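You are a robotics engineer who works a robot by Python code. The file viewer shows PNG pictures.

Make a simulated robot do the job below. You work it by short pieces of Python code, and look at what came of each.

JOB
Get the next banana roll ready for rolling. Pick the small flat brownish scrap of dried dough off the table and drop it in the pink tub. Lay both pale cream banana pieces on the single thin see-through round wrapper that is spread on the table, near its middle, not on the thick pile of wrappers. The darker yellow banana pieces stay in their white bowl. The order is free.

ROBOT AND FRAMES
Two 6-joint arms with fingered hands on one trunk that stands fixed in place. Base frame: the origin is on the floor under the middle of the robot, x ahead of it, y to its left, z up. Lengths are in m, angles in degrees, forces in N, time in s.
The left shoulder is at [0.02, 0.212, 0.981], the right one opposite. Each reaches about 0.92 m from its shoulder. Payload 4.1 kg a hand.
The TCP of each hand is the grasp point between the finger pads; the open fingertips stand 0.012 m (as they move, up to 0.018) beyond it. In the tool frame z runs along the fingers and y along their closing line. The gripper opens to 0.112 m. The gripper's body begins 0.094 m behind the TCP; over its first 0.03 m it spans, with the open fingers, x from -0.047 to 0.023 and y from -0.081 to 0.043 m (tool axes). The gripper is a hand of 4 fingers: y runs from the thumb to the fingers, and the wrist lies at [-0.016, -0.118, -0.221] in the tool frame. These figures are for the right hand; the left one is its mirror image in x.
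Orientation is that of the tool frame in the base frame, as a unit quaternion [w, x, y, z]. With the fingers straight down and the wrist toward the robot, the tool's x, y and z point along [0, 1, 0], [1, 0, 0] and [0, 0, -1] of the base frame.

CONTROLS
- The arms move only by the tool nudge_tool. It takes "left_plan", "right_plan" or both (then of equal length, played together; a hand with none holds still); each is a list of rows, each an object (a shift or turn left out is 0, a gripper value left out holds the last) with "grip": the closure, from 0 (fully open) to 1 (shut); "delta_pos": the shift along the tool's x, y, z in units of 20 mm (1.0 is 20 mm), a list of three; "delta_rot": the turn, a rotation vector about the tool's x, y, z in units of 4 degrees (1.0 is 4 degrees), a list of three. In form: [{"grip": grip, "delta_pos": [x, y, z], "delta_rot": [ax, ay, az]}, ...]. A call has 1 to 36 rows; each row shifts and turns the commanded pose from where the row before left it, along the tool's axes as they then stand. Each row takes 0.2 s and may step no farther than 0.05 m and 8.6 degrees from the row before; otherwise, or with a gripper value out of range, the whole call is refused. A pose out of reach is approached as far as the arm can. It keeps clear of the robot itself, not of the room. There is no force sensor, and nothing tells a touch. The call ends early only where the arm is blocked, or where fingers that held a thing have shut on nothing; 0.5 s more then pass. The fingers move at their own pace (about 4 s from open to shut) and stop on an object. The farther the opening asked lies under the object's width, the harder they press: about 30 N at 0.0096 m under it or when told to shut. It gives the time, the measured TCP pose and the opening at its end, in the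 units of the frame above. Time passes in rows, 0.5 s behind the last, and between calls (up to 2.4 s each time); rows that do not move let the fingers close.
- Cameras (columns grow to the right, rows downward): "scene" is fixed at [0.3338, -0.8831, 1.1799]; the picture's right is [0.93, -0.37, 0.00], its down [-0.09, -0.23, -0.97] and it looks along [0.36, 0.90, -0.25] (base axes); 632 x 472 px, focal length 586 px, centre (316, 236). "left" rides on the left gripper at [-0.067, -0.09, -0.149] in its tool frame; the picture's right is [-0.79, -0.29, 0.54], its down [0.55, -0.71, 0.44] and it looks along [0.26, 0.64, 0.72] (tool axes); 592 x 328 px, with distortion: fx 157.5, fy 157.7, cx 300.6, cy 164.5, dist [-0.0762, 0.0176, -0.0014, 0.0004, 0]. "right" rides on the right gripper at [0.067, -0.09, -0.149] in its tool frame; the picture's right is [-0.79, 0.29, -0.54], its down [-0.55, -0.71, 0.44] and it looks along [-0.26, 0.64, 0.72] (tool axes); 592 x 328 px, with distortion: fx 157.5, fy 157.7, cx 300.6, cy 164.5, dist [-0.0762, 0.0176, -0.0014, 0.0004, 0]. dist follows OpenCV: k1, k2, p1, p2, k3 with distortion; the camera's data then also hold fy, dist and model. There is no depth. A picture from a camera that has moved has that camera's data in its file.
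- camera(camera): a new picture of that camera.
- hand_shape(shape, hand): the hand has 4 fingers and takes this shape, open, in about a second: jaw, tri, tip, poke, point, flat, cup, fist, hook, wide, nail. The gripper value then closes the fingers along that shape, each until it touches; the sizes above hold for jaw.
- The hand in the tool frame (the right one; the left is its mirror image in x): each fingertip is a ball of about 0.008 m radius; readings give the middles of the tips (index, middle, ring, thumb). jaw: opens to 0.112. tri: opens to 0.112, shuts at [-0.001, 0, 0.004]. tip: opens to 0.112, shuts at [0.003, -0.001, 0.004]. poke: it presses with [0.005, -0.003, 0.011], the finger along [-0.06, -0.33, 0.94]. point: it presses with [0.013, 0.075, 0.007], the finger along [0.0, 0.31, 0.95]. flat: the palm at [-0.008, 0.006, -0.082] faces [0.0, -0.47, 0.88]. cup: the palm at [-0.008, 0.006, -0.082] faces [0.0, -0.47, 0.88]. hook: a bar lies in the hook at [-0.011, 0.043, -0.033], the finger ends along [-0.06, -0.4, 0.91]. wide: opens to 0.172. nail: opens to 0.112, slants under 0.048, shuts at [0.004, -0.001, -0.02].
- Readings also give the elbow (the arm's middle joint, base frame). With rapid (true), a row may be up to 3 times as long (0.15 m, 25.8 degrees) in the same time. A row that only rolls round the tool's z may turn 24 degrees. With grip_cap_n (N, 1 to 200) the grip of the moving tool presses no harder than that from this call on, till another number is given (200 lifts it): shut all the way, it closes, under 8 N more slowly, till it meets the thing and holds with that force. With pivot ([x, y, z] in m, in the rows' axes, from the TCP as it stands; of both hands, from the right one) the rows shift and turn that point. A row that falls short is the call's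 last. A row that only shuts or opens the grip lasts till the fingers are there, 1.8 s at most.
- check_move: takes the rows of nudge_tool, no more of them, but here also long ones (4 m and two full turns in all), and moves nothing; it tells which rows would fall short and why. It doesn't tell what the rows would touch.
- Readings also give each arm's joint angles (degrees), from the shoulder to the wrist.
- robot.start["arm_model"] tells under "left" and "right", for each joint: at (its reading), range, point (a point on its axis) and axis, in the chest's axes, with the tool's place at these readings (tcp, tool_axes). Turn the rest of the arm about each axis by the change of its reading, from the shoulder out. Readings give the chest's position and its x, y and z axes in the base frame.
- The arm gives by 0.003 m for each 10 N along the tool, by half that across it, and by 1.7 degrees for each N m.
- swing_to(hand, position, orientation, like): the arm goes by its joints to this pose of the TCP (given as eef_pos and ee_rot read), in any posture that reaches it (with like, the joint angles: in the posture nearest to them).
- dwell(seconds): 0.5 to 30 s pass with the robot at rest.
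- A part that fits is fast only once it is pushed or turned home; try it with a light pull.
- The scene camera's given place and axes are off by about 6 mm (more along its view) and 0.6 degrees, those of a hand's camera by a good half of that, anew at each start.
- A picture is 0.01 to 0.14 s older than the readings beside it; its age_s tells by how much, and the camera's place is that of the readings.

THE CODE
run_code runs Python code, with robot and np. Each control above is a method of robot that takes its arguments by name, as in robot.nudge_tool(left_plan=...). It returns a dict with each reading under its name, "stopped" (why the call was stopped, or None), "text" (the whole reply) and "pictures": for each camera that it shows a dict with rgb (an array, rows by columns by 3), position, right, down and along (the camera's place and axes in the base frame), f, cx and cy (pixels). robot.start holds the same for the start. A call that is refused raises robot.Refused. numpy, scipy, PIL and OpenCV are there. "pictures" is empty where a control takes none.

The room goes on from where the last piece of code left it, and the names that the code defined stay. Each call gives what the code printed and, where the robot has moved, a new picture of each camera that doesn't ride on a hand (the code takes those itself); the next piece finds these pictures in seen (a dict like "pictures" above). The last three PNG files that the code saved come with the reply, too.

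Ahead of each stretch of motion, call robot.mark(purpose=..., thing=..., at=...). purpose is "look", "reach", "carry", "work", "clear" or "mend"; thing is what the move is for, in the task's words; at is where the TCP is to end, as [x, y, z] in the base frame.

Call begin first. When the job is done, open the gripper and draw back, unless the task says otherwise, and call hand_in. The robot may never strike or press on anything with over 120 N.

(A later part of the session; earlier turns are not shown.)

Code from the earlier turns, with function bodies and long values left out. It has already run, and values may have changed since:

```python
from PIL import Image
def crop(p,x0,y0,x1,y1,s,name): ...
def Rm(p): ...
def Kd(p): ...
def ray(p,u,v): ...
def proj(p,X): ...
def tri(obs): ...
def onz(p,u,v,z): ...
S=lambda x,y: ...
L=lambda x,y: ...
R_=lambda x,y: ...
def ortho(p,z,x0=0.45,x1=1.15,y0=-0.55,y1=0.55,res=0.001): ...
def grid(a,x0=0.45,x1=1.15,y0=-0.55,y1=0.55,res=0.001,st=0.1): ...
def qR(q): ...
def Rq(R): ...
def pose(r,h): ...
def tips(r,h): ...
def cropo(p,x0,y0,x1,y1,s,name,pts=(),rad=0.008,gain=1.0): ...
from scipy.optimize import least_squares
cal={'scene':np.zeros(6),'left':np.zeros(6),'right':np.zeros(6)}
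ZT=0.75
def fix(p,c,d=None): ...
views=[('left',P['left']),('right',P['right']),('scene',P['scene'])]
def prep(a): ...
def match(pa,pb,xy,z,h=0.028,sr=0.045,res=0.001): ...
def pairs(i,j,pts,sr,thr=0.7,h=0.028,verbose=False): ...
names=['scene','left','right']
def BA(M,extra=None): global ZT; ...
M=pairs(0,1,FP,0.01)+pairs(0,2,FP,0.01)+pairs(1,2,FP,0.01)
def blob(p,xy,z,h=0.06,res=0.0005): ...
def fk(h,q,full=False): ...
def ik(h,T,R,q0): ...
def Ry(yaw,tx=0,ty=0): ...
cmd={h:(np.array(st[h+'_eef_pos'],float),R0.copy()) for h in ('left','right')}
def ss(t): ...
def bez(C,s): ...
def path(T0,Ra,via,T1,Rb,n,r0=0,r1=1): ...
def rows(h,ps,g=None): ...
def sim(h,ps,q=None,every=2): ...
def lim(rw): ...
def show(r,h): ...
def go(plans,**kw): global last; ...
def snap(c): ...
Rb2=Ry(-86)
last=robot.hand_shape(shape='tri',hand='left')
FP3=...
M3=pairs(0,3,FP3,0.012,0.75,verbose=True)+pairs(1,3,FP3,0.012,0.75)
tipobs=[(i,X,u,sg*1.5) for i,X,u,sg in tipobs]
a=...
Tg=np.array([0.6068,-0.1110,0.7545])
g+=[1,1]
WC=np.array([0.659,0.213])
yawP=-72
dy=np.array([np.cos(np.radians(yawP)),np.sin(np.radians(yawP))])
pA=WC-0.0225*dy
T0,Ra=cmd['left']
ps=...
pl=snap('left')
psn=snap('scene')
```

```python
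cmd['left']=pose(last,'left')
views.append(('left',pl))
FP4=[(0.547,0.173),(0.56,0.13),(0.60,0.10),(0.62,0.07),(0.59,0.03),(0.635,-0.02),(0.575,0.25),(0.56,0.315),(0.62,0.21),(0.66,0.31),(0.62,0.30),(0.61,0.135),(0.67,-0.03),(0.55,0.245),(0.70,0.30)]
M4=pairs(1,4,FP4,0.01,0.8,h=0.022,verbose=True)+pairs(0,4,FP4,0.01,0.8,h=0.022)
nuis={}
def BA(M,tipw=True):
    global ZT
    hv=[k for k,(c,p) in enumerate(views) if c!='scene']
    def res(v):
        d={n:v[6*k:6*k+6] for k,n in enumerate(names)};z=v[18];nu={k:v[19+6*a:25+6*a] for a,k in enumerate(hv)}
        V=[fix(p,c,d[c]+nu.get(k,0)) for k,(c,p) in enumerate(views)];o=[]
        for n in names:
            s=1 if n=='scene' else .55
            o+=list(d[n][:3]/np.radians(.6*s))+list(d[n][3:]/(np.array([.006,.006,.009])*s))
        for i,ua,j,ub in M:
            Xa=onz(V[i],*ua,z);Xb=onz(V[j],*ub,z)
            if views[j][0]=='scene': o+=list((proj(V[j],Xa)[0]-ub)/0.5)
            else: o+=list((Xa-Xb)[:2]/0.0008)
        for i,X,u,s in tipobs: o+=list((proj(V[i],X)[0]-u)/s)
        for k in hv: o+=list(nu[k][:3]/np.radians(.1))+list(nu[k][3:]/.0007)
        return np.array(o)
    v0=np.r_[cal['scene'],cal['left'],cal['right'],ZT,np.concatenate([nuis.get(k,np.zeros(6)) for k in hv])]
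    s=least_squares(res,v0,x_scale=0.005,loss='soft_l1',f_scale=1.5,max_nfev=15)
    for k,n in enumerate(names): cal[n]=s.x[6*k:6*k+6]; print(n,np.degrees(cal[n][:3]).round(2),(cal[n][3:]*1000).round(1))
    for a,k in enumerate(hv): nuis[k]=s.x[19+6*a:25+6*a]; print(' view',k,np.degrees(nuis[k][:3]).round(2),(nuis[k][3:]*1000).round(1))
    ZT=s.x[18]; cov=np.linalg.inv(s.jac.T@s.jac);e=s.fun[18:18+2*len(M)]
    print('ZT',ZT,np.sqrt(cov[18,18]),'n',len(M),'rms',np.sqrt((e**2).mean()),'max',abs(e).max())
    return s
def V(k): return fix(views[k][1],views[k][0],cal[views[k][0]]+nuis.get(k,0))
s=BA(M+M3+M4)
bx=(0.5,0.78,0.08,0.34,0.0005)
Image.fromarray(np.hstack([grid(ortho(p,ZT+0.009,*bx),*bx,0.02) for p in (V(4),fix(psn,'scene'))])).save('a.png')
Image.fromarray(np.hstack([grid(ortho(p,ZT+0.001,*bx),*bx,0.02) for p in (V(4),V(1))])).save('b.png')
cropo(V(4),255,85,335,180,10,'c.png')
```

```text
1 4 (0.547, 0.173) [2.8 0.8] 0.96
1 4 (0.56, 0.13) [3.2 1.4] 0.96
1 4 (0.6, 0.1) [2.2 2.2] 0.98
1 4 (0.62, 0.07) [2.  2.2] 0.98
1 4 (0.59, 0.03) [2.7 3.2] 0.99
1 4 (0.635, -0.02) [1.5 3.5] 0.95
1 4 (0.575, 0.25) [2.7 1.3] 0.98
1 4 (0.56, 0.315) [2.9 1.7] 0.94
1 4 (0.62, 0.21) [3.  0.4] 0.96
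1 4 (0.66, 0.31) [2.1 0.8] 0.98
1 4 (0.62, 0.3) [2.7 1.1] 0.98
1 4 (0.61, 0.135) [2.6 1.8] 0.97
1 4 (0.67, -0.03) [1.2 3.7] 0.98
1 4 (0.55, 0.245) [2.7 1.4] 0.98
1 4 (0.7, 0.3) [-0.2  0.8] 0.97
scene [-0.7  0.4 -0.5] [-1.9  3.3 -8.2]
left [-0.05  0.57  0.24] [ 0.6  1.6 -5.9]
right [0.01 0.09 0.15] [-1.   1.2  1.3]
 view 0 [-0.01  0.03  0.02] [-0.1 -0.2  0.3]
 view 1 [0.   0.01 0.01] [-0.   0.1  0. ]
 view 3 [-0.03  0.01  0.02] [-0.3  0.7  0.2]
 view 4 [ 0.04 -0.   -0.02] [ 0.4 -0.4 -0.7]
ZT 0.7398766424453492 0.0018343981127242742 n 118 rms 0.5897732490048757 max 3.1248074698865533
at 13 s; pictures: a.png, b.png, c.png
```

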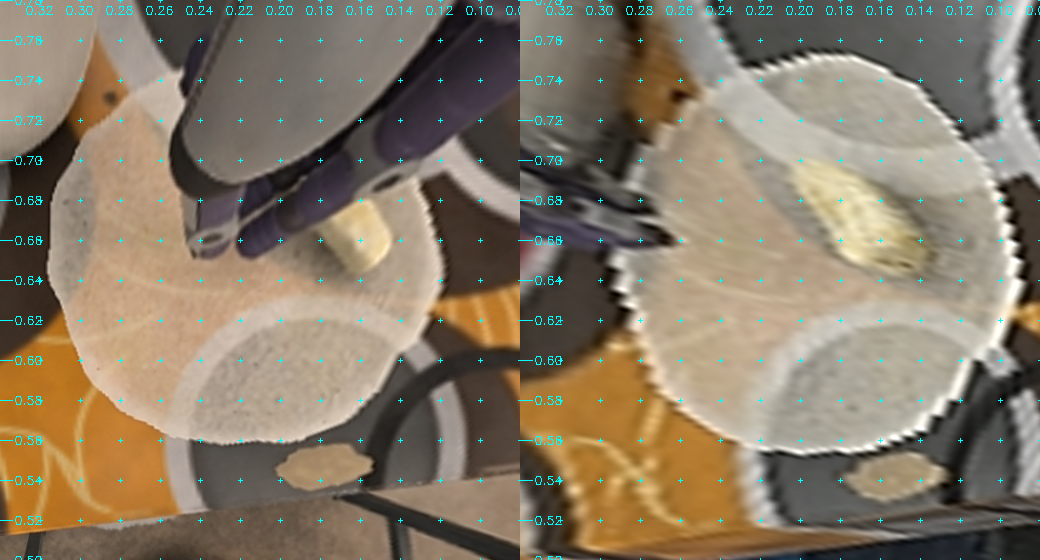

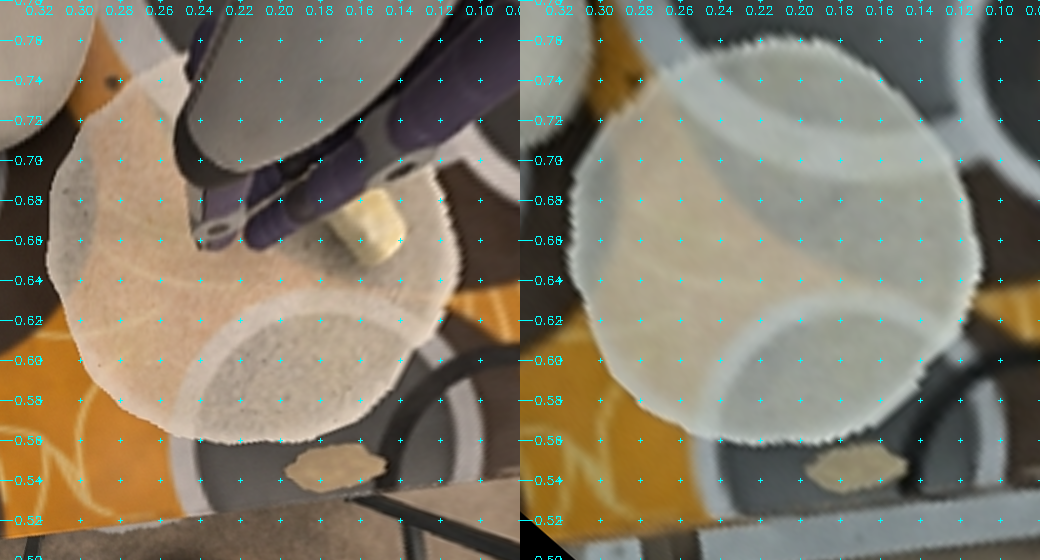

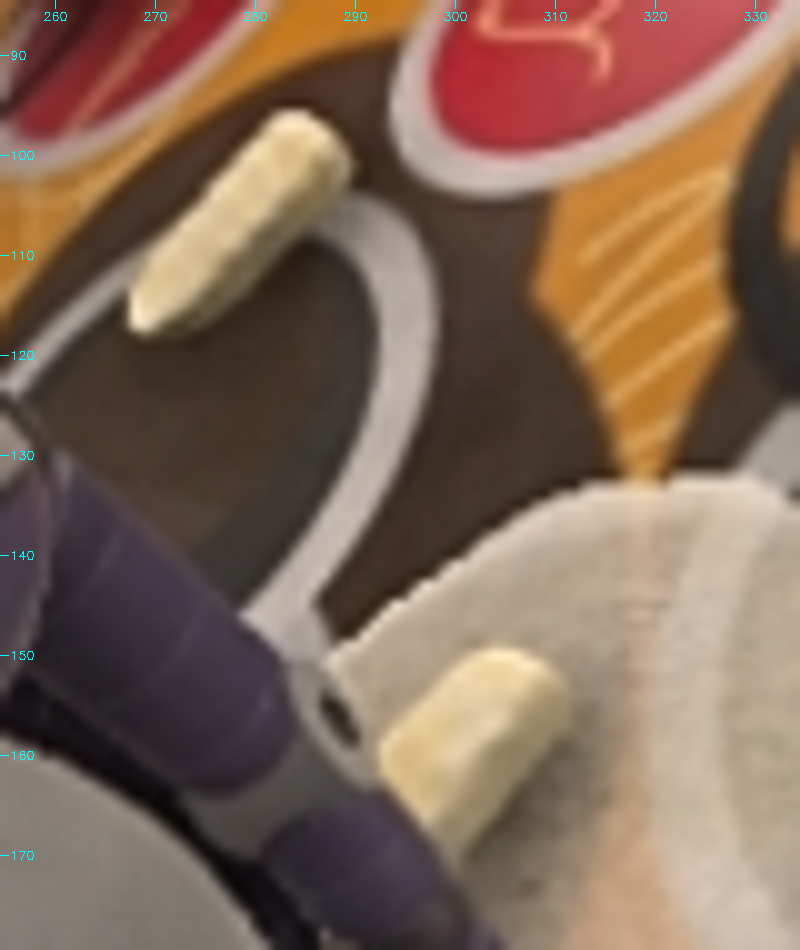

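```python
robot.mark(purpose='mend',thing='pale cream banana piece',at=[0.672,0.170,0.753])
T0,Ra=cmd['left']
ps=path(T0,Ra,[(0.658,0.215,0.80),(0.672,0.172,0.805)],np.array([0.672,0.170,0.785]),Ry(-54),9)
lim(rows('left',ps))
r=go({'left':(ps,np.maximum(1-np.arange(1,10)*0.06,0.58))})
pl=snap('left');psn=snap('scene');pr=snap('right')
bx=(0.6,0.76,0.08,0.26,0.0004)
Image.fromarray(np.hstack([grid(ortho(p,ZT+0.010,*bx),*bx,0.02) for p in (fix(pl,'left'),fix(psn,'scene'),fix(pr,'right'))])).save('a.png')
cropo(fix(pl,'left'),240,140,380,260,7,'b.png')
```

```text
max step 0.013172759363642293 2.9785633077169544
stopped None t 15.1 left [0.6729 0.1694 0.7825] err mm [ 0.9 -0.6 -2.5] rot err [-0.18  0.18  0.11] w 0.046 q [-0.8, 59.2, 0.0, 58.9, 15.9, 41.6, -67.3]
tips tool [[-0.0093, 0.03, 0.0043], [0.0113, 0.0321, 0.0036], [0.027, -0.0223, -0.0464], [-0.0002, -0.0318, 0.0028]]
tips base [[0.683, 0.1396, 0.7783], [0.7009, 0.15, 0.779], [0.6815, 0.2033, 0.8289], [0.6541, 0.195, 0.7796]]
at 15 s; pictures: scene, a.png, b.png
```

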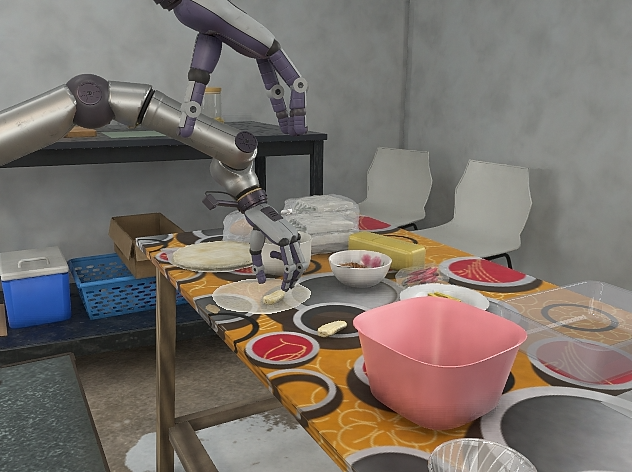

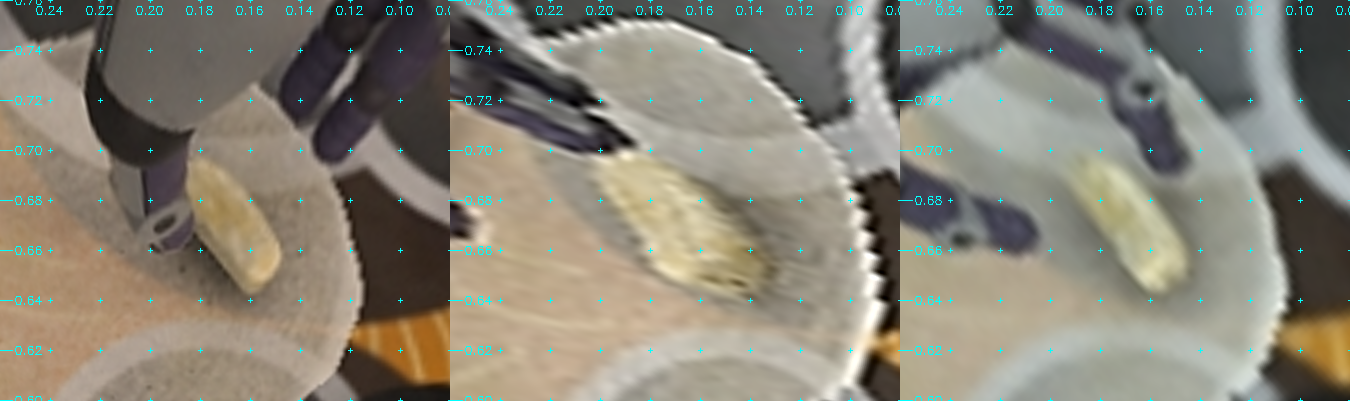

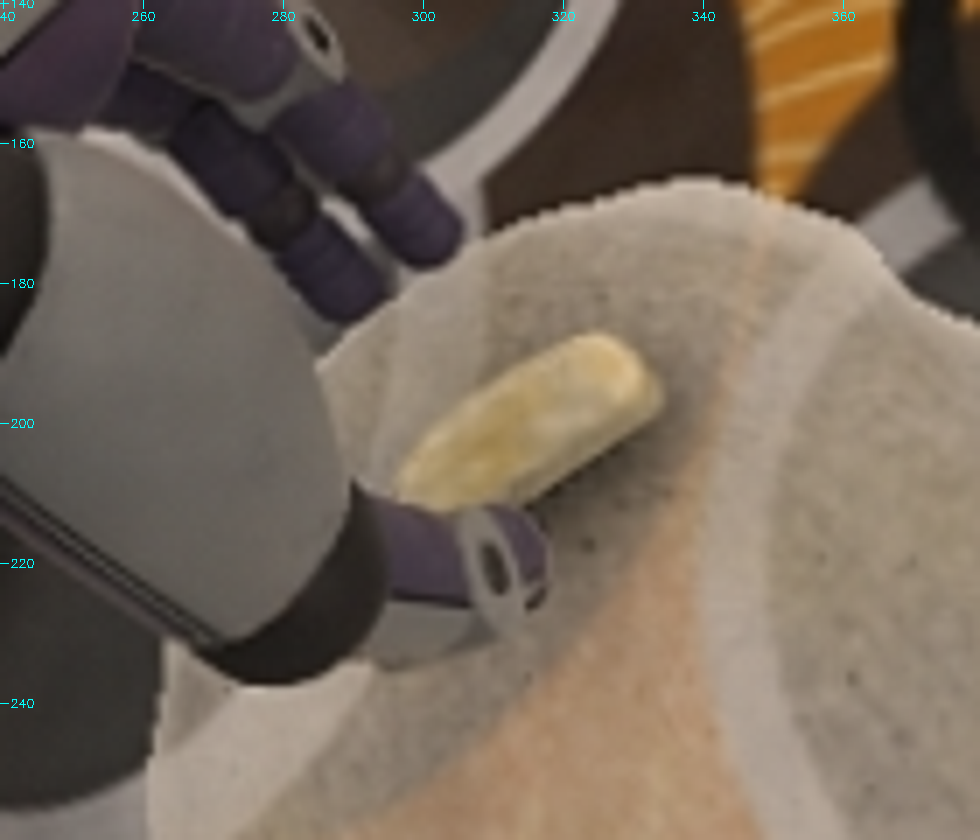

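```python
cmd['left']=pose(last,'left')
views.append(('left',pl))
ps=path(*cmd['left'],[],np.array([0.6708,0.1675,0.7532]),Ry(-55),5)
g=[0.58,0.6,0.62,0.65,0.68]
ps+= [ps[-1]]; g+=[1]
r=go({'left':(ps,g)},grip_cap_n=4)
pl=snap('left');psn=snap('scene')
cropo(fix(pl,'left'),240,140,380,260,7,'a.png')
cropo(fix(psn,'scene'),230,250,320,320,10,'b.png')
```

```text
stopped None t 17.9 left [0.6693 0.1692 0.7555] err mm [-1.5  1.7  2.3] rot err [ 0.18 -0.18 -0.17] w 0.0205 q [0.1, 61.6, 0.0, 58.9, 16.8, 40.2, -69.5]
tips tool [[-0.0079, 0.017, 0.004], [0.0111, 0.0154, 0.0043], [0.0271, -0.0233, -0.0507], [-0.0015, -0.0184, 0.0032]]
tips base [[0.6726, 0.1508, 0.7515], [0.6872, 0.163, 0.7511], [0.6783, 0.2038, 0.8062], [0.6575, 0.1834, 0.7524]]
at 18 s; pictures: scene, a.png, b.png
```

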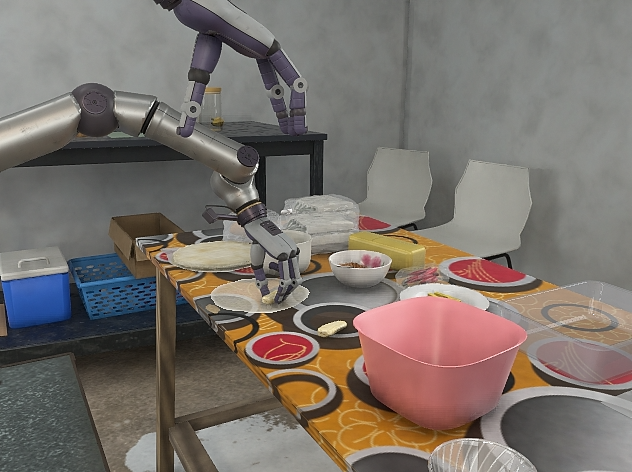

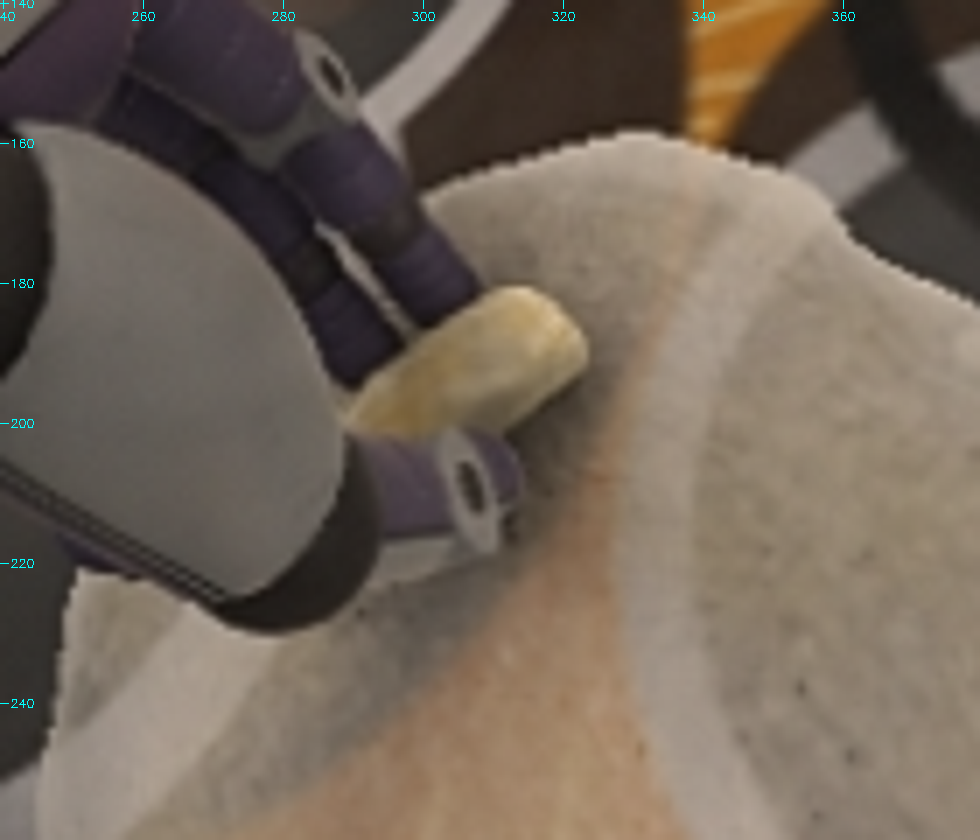

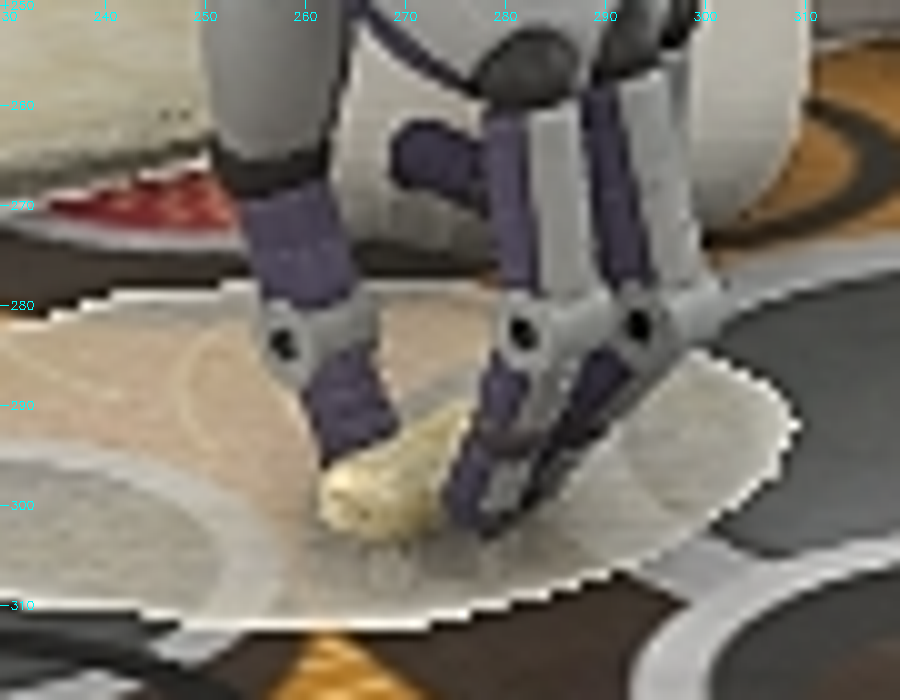

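```python
bx=(0.5,0.78,0.08,0.34,0.0005)
Image.fromarray(np.hstack([grid(ortho(p,ZT+0.001,*bx),*bx,0.02) for p in (fix(pl,'left'),V(5))])).save('a.png')
Image.fromarray(np.hstack([grid(ortho(p,ZT+0.001,*bx),*bx,0.02) for p in (fix(psn,'scene'),V(2))])).save('b.png')
```

```text
at 18 s; pictures: a.png, b.png
```

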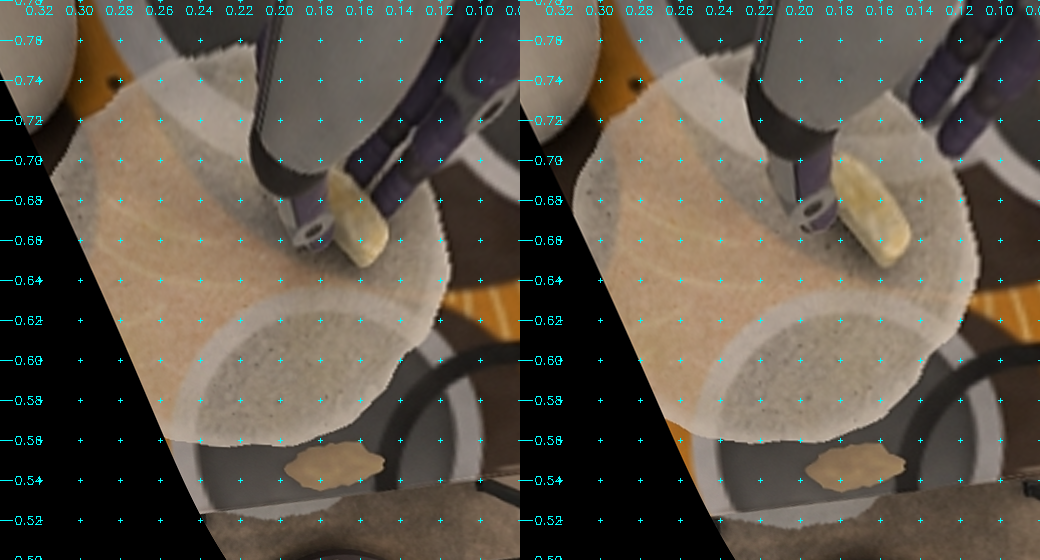

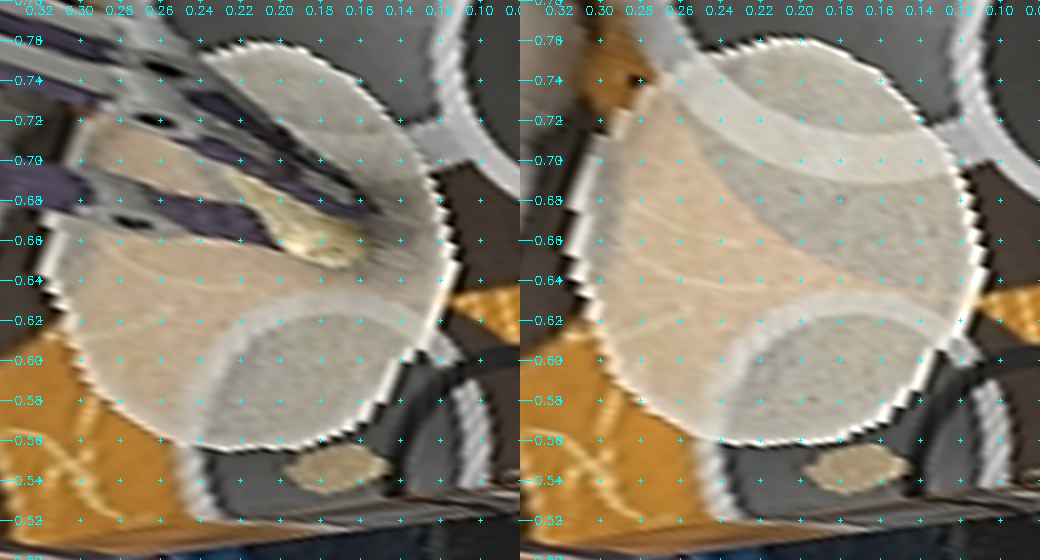

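```python
WC=np.array([0.657,0.217]);yawP=-62;dy=np.array([np.cos(np.radians(yawP)),np.sin(np.radians(yawP))])
pA=WC-0.022*dy
robot.mark(purpose='carry',thing='pale cream banana piece',at=[*pA,0.757])
T0,Ra=cmd['left']
ps=path(T0,Ra,[T0+[0,0,0.03],np.r_[pA,0.785]],np.r_[pA,0.7562],Ry(yawP),9,0.1,0.9)
r=go({'left':(ps,None)})
pl=snap('left');psn=snap('scene')
cropo(fix(pl,'left'),240,140,380,260,7,'a.png')
cropo(fix(psn,'scene'),205,250,320,320,10,'b.png')
```

```text
stopped None t 20.0 left [0.6444 0.2369 0.7564] err mm [-2.3  0.5  0.2] rot err [ 0.39 -0.14 -0.02] w 0.0203 q [6.7, 59.2, 0.0, 58.0, 19.3, 49.3, -82.6]
tips tool [[-0.0079, 0.017, 0.004], [0.01, 0.0146, 0.0038], [0.027, -0.0247, -0.0581], [-0.0015, -0.0184, 0.0032]]
tips base [[0.6454, 0.2182, 0.7523], [0.6601, 0.2287, 0.7525], [0.6569, 0.2711, 0.8146], [0.6344, 0.2525, 0.7533]]
at 20 s; pictures: scene, a.png, b.png
```

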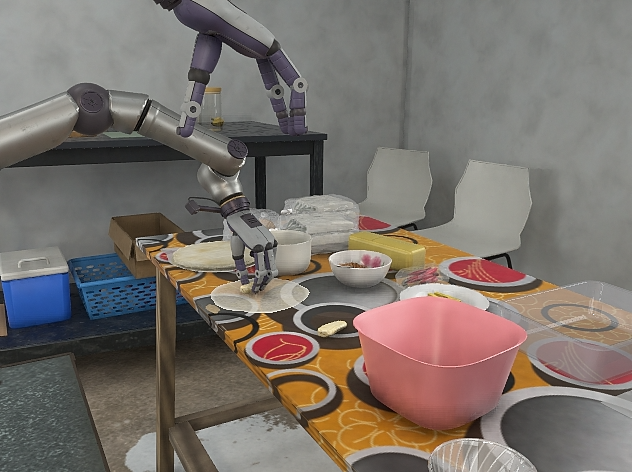

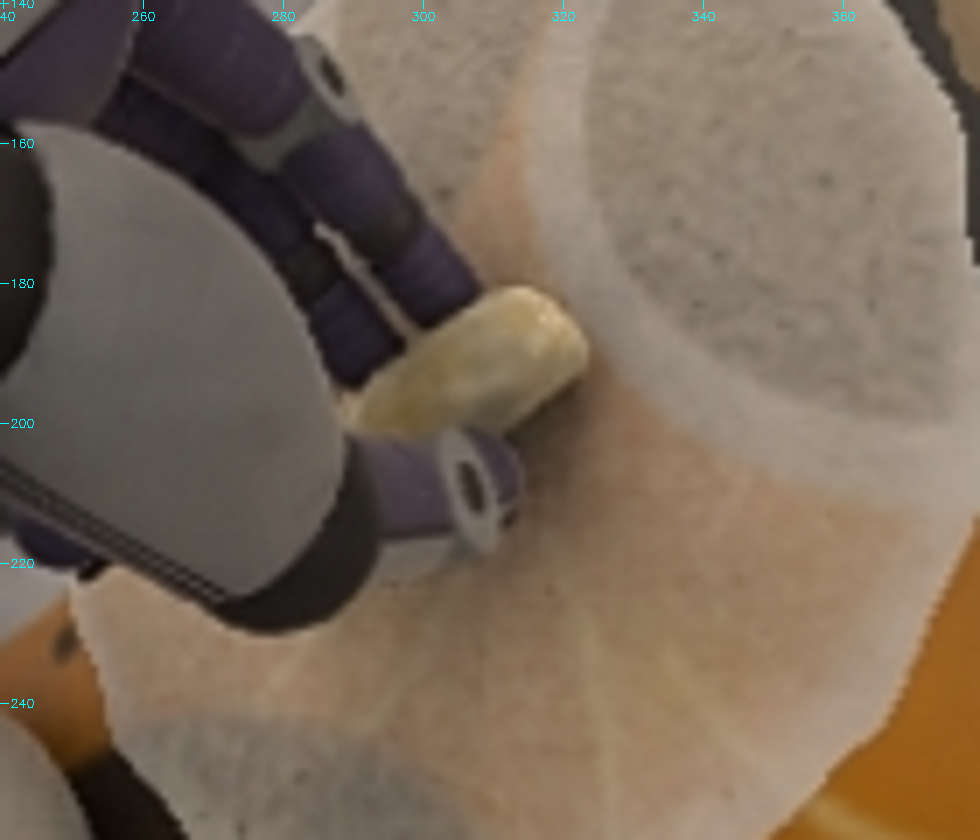

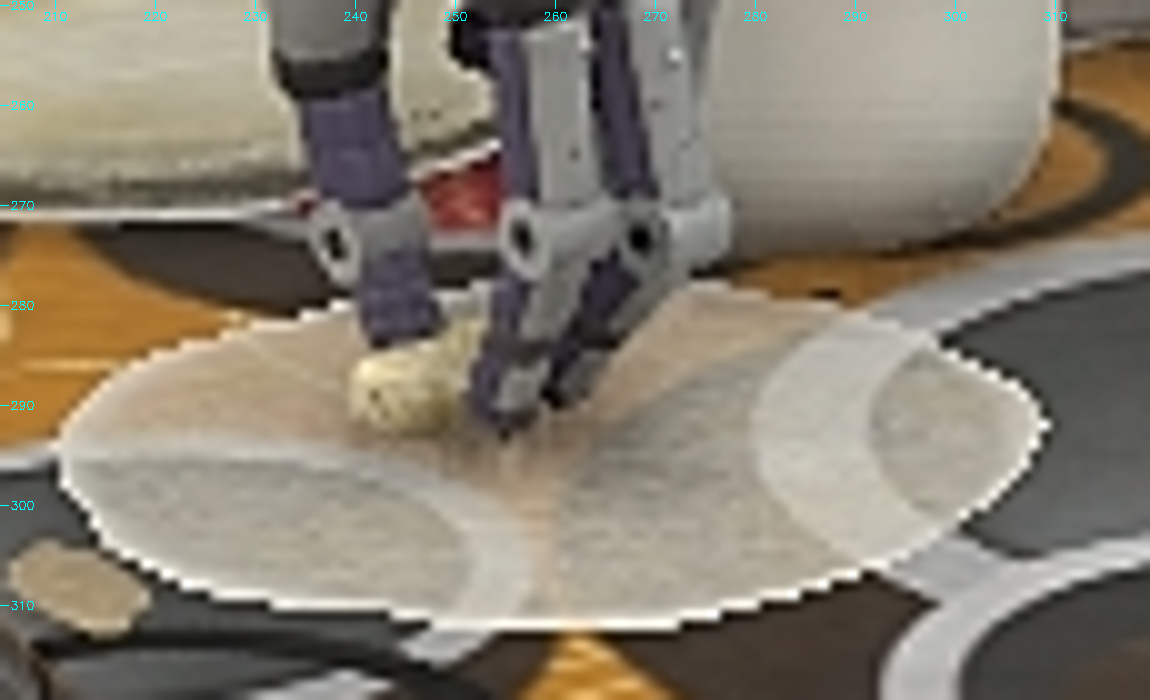

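```python
o=[]
for k in (0,1,2,4):
    b=blob(V(k),(0.725,-0.005),ZT+0.010,h=0.045);print(k,b[0].round(4),round(b[1],1),b[2].round(4));o.append((V(k),*b[3]))
print(tri(o))
robot.mark(purpose='clear',thing='pale cream banana piece',at=[*pA,0.757])
r=go({'left':([cmd['left']],[0.64])})
Rb1=Ry(-62,0,5);b1=np.array([0.7215,-0.0098])
robot.mark(purpose='reach',thing='second pale cream banana piece',at=[*b1,0.754])
T0,Ra=cmd['left']
ps=path(T0,Ra,[T0+[0,0,0.05],T0+[0,-0.01,0.08],np.r_[b1+[-0.008,0.02],0.83]],np.r_[b1-[0.002,0],0.787],Rb1,14,0.2,0.9)
lim(rows('left',ps));sim('left',ps,every=4)
c=robot.check_move(left_plan=rows('left',ps))['text'];print(c)
if c.startswith('every row'):
    r=go({'left':(ps,[0.64]*3+[0.6]+[0.56]*10)})
pl=snap('left');psn=snap('scene');pr=snap('right')
bx=(0.64,0.80,-0.1,0.08,0.0004)
Image.fromarray(np.hstack([grid(ortho(p,ZT+0.010,*bx),*bx,0.02) for p in (fix(pl,'left'),fix(psn,'scene'),V(1))])).save('a.png')
cropo(fix(pl,'left'),240,140,380,260,7,'b.png')
```

```text
0 [ 0.7209 -0.0108] 28.9 [0.0315 0.0656]
1 [ 0.7203 -0.0109] 27.5 [0.0278 0.0652]
2 [ 0.7214 -0.0091] 27.2 [0.0354 0.0659]
4 [ 0.7226 -0.014 ] 33.6 [0.0339 0.0659]
(array([ 0.72046875, -0.01090123,  0.75091465]), [0.0004, 0.0007, 0.0002, 0.0009])
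stopped None t 21.4 left [0.6445 0.2369 0.7568] err mm [-2.2  0.5  0.6] rot err [ 0.47 -0.   -0.02] w 0.0398 q [6.7, 59.2, 0.0, 58.0, 19.3, 49.3, -82.5]
tips tool [[-0.0088, 0.0281, 0.0035], [0.011, 0.0278, 0.0038], [0.027, -0.0222, -0.0463], [-0.0004, -0.0289, 0.0027]]
tips base [[0.6499, 0.208, 0.7531], [0.6673, 0.2176, 0.7528], [0.6581, 0.2688, 0.8033], [0.6306, 0.2622, 0.7543]]
max step 0.031969912225328474 0.7613749373135327
0 [0.647 0.236 0.761] [  7.  59.   0.  57.  20.  50. -83.] 0.0 elbow [0.36 0.3  1.12]
4 [0.66  0.186 0.815] [  0.  57.   0.  56.  17.  51. -74.] 0.0 elbow [0.35 0.27 1.14]
8 [0.696 0.067 0.817] [-11.  65.   0.  47.  11.  47. -62.] 0.0 elbow [0.37 0.19 1.12]
12 [ 0.719 -0.008  0.791] [-16.  78.   0.  29.   7.  51. -55.] 0.0 elbow [0.38 0.13 1.06]
13 [ 0.72  -0.01   0.787] [-16.  78.   0.  28.   7.  51. -55.] 0.0 elbow [0.38 0.13 1.05]
every row is in reach
left fingertips at the last pose, as now bent (base frame): [[0.724, -0.038, 0.783], [0.742, -0.029, 0.785], [0.729, 0.021, 0.836], [0.705, 0.016, 0.785]]
stopped None t 24.6 left [ 0.7195 -0.009   0.7886] err mm [0.  0.8 1.6] rot err [ 0.17 -0.47 -0.04] w 0.0485 q [-16.2, 79.4, 0.0, 25.6, 6.8, 52.8, -54.0]
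tips tool [[-0.009, 0.0321, 0.0037], [0.0104, 0.0322, 0.0052], [0.027, -0.0222, -0.0463], [0.0005, -0.033, 0.0029]]
tips base [[0.7269, -0.0414, 0.7841], [0.7441, -0.0323, 0.7841], [0.7297, 0.0214, 0.837], [0.7046, 0.0205, 0.7858]]
at 25 s; pictures: scene, a.png, b.png
```

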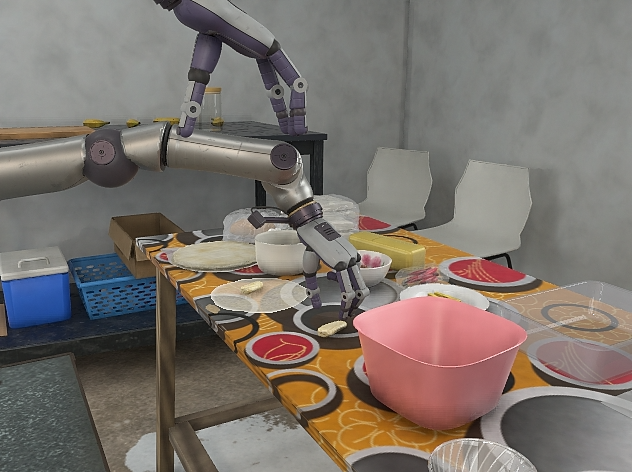

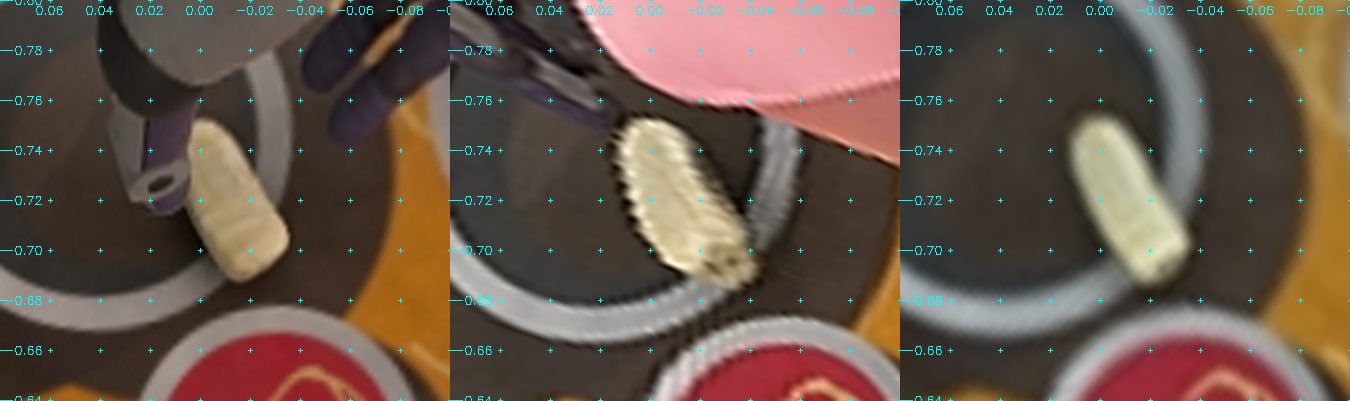

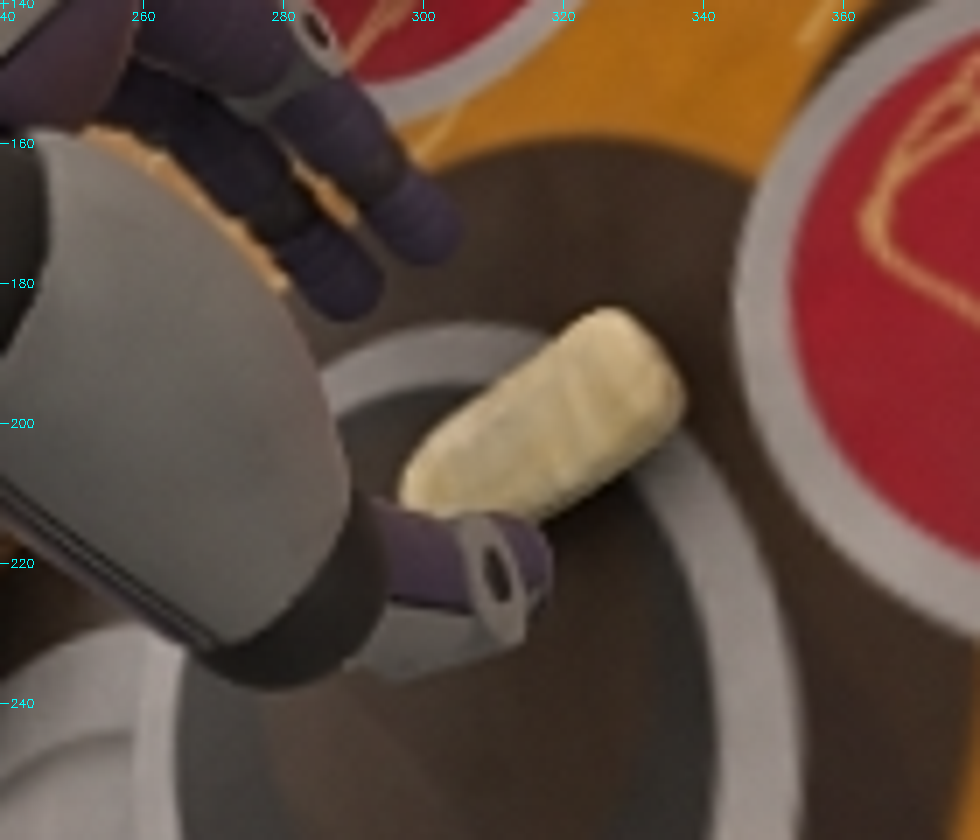

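```python
views.append(('left',pl))
ps=path(*cmd['left'],[],np.array([0.7188,-0.0128,0.7530]),Rb1,5)
g=[0.56,0.56,0.58,0.60,0.63]
ps+= [ps[-1]]; g+=[1]
r=go({'left':(ps,g)},grip_cap_n=4)
pl=snap('left');psn=snap('scene');pr=snap('right')
cropo(fix(pl,'left'),240,140,380,260,7,'a.png')
cropo(fix(psn,'scene'),285,280,375,350,10,'b.png')
bx=(0.5,0.78,0.08,0.34,0.0005)
Image.fromarray(np.hstack([grid(ortho(p,ZT+0.010,*bx),*bx,0.02) for p in (fix(psn,'scene'),fix(pr,'right'))])).save('c.png')
```

```text
stopped None t 27.3 left [ 0.7175 -0.014   0.7538] err mm [-1.3 -1.2  0.8] rot err [ 0.17 -0.47 -0.04] w 0.022 q [-15.4, 81.4, 0.0, 27.6, 7.6, 48.9, -55.6]
tips tool [[-0.0078, 0.019, 0.0045], [0.0121, 0.0164, 0.0038], [0.0272, -0.0224, -0.0519], [0.0, -0.0205, 0.0029]]
tips base [[0.7199, -0.0342, 0.7486], [0.7361, -0.0227, 0.7509], [0.7273, 0.0165, 0.8078], [0.7081, 0.0042, 0.751]]
at 27 s; pictures: scene, a.png, b.png, c.png
```

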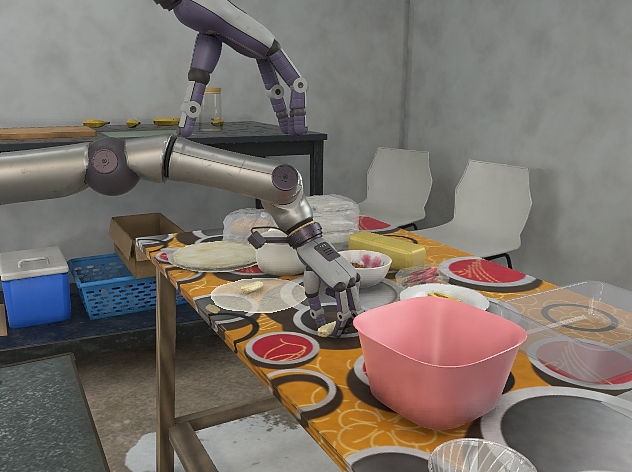

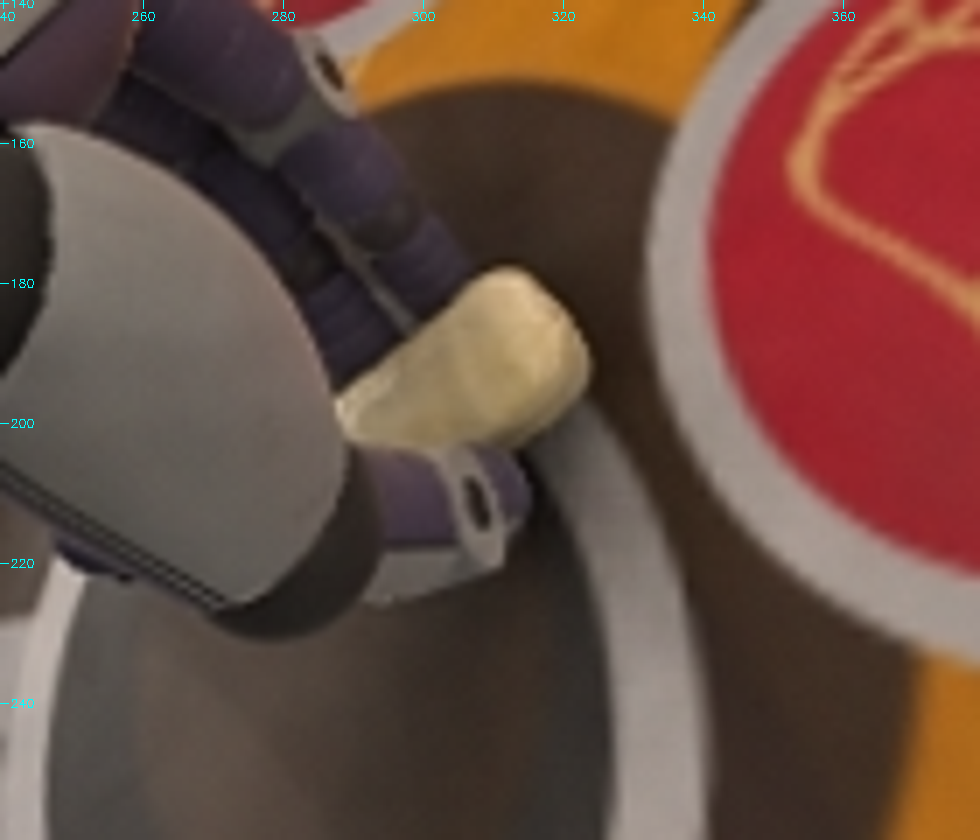

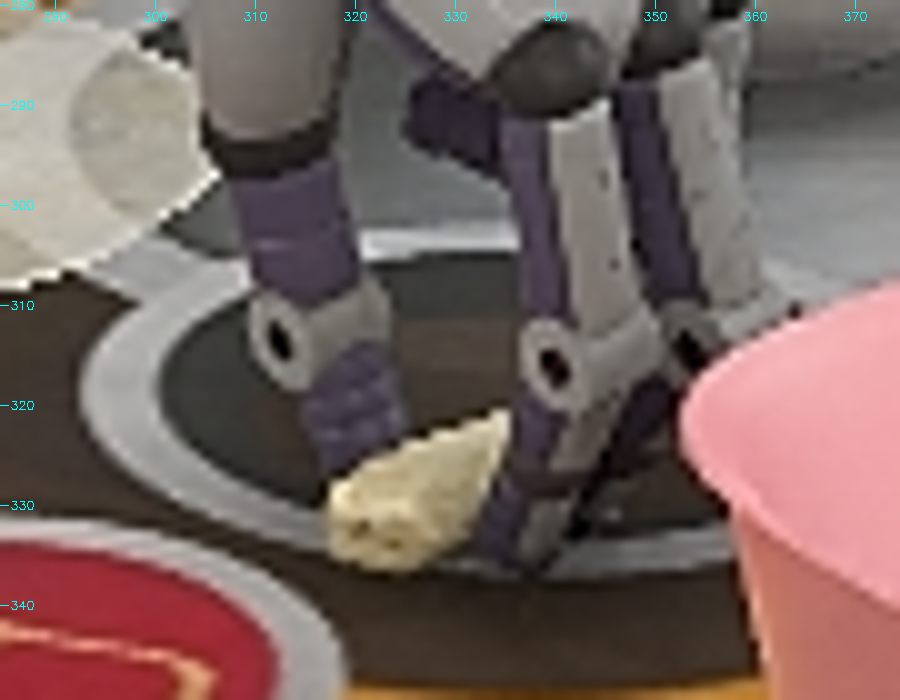

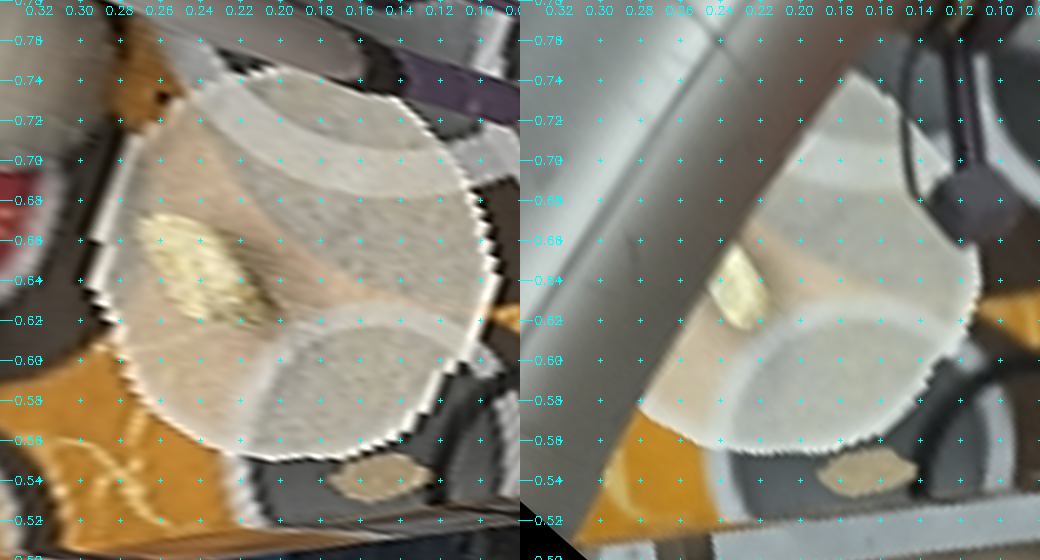

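```python
pB=np.array([0.6688,0.1940])
robot.mark(purpose='carry',thing='second pale cream banana piece',at=[*pB,0.7562])
T0,Ra=cmd['left']
ps=path(T0,Ra,[T0+[0,0,0.04],T0+[-0.005,0.02,0.055],np.r_[pB+[0.003,-0.015],0.81],np.r_[pB,0.80]],np.r_[pB,0.7562],Ra,14)
lim(rows('left',ps))
r=go({'left':(ps,None)})
pl=snap('left');psn=snap('scene');pr=snap('right')
cropo(fix(pl,'left'),240,140,380,260,7,'a.png')
cropo(fix(psn,'scene'),205,250,320,320,10,'b.png')
bx=(0.5,0.78,0.08,0.34,0.0005)
Image.fromarray(np.hstack([grid(ortho(p,ZT+0.001,*bx),*bx,0.02) for p in (fix(pl,'left'),fix(pr,'right'))])).save('c.png')
```

```text
max step 0.027730447097833694 0.0
stopped None t 30.5 left [0.667  0.1967 0.7575] err mm [-1.8  2.7  1.3] rot err [ 0.28  0.03 -0.03] w 0.0217 q [2.2, 60.0, 0.0, 59.9, 17.9, 41.5, -80.9]
tips tool [[-0.0078, 0.019, 0.0045], [0.0121, 0.0164, 0.0038], [0.0264, -0.0241, -0.0579], [0.0003, -0.0211, 0.004]]
tips base [[0.6694, 0.1765, 0.7522], [0.6856, 0.1881, 0.7547], [0.6745, 0.2277, 0.8176], [0.6576, 0.2156, 0.7536]]
at 30 s; pictures: scene, a.png, b.png, c.png
```

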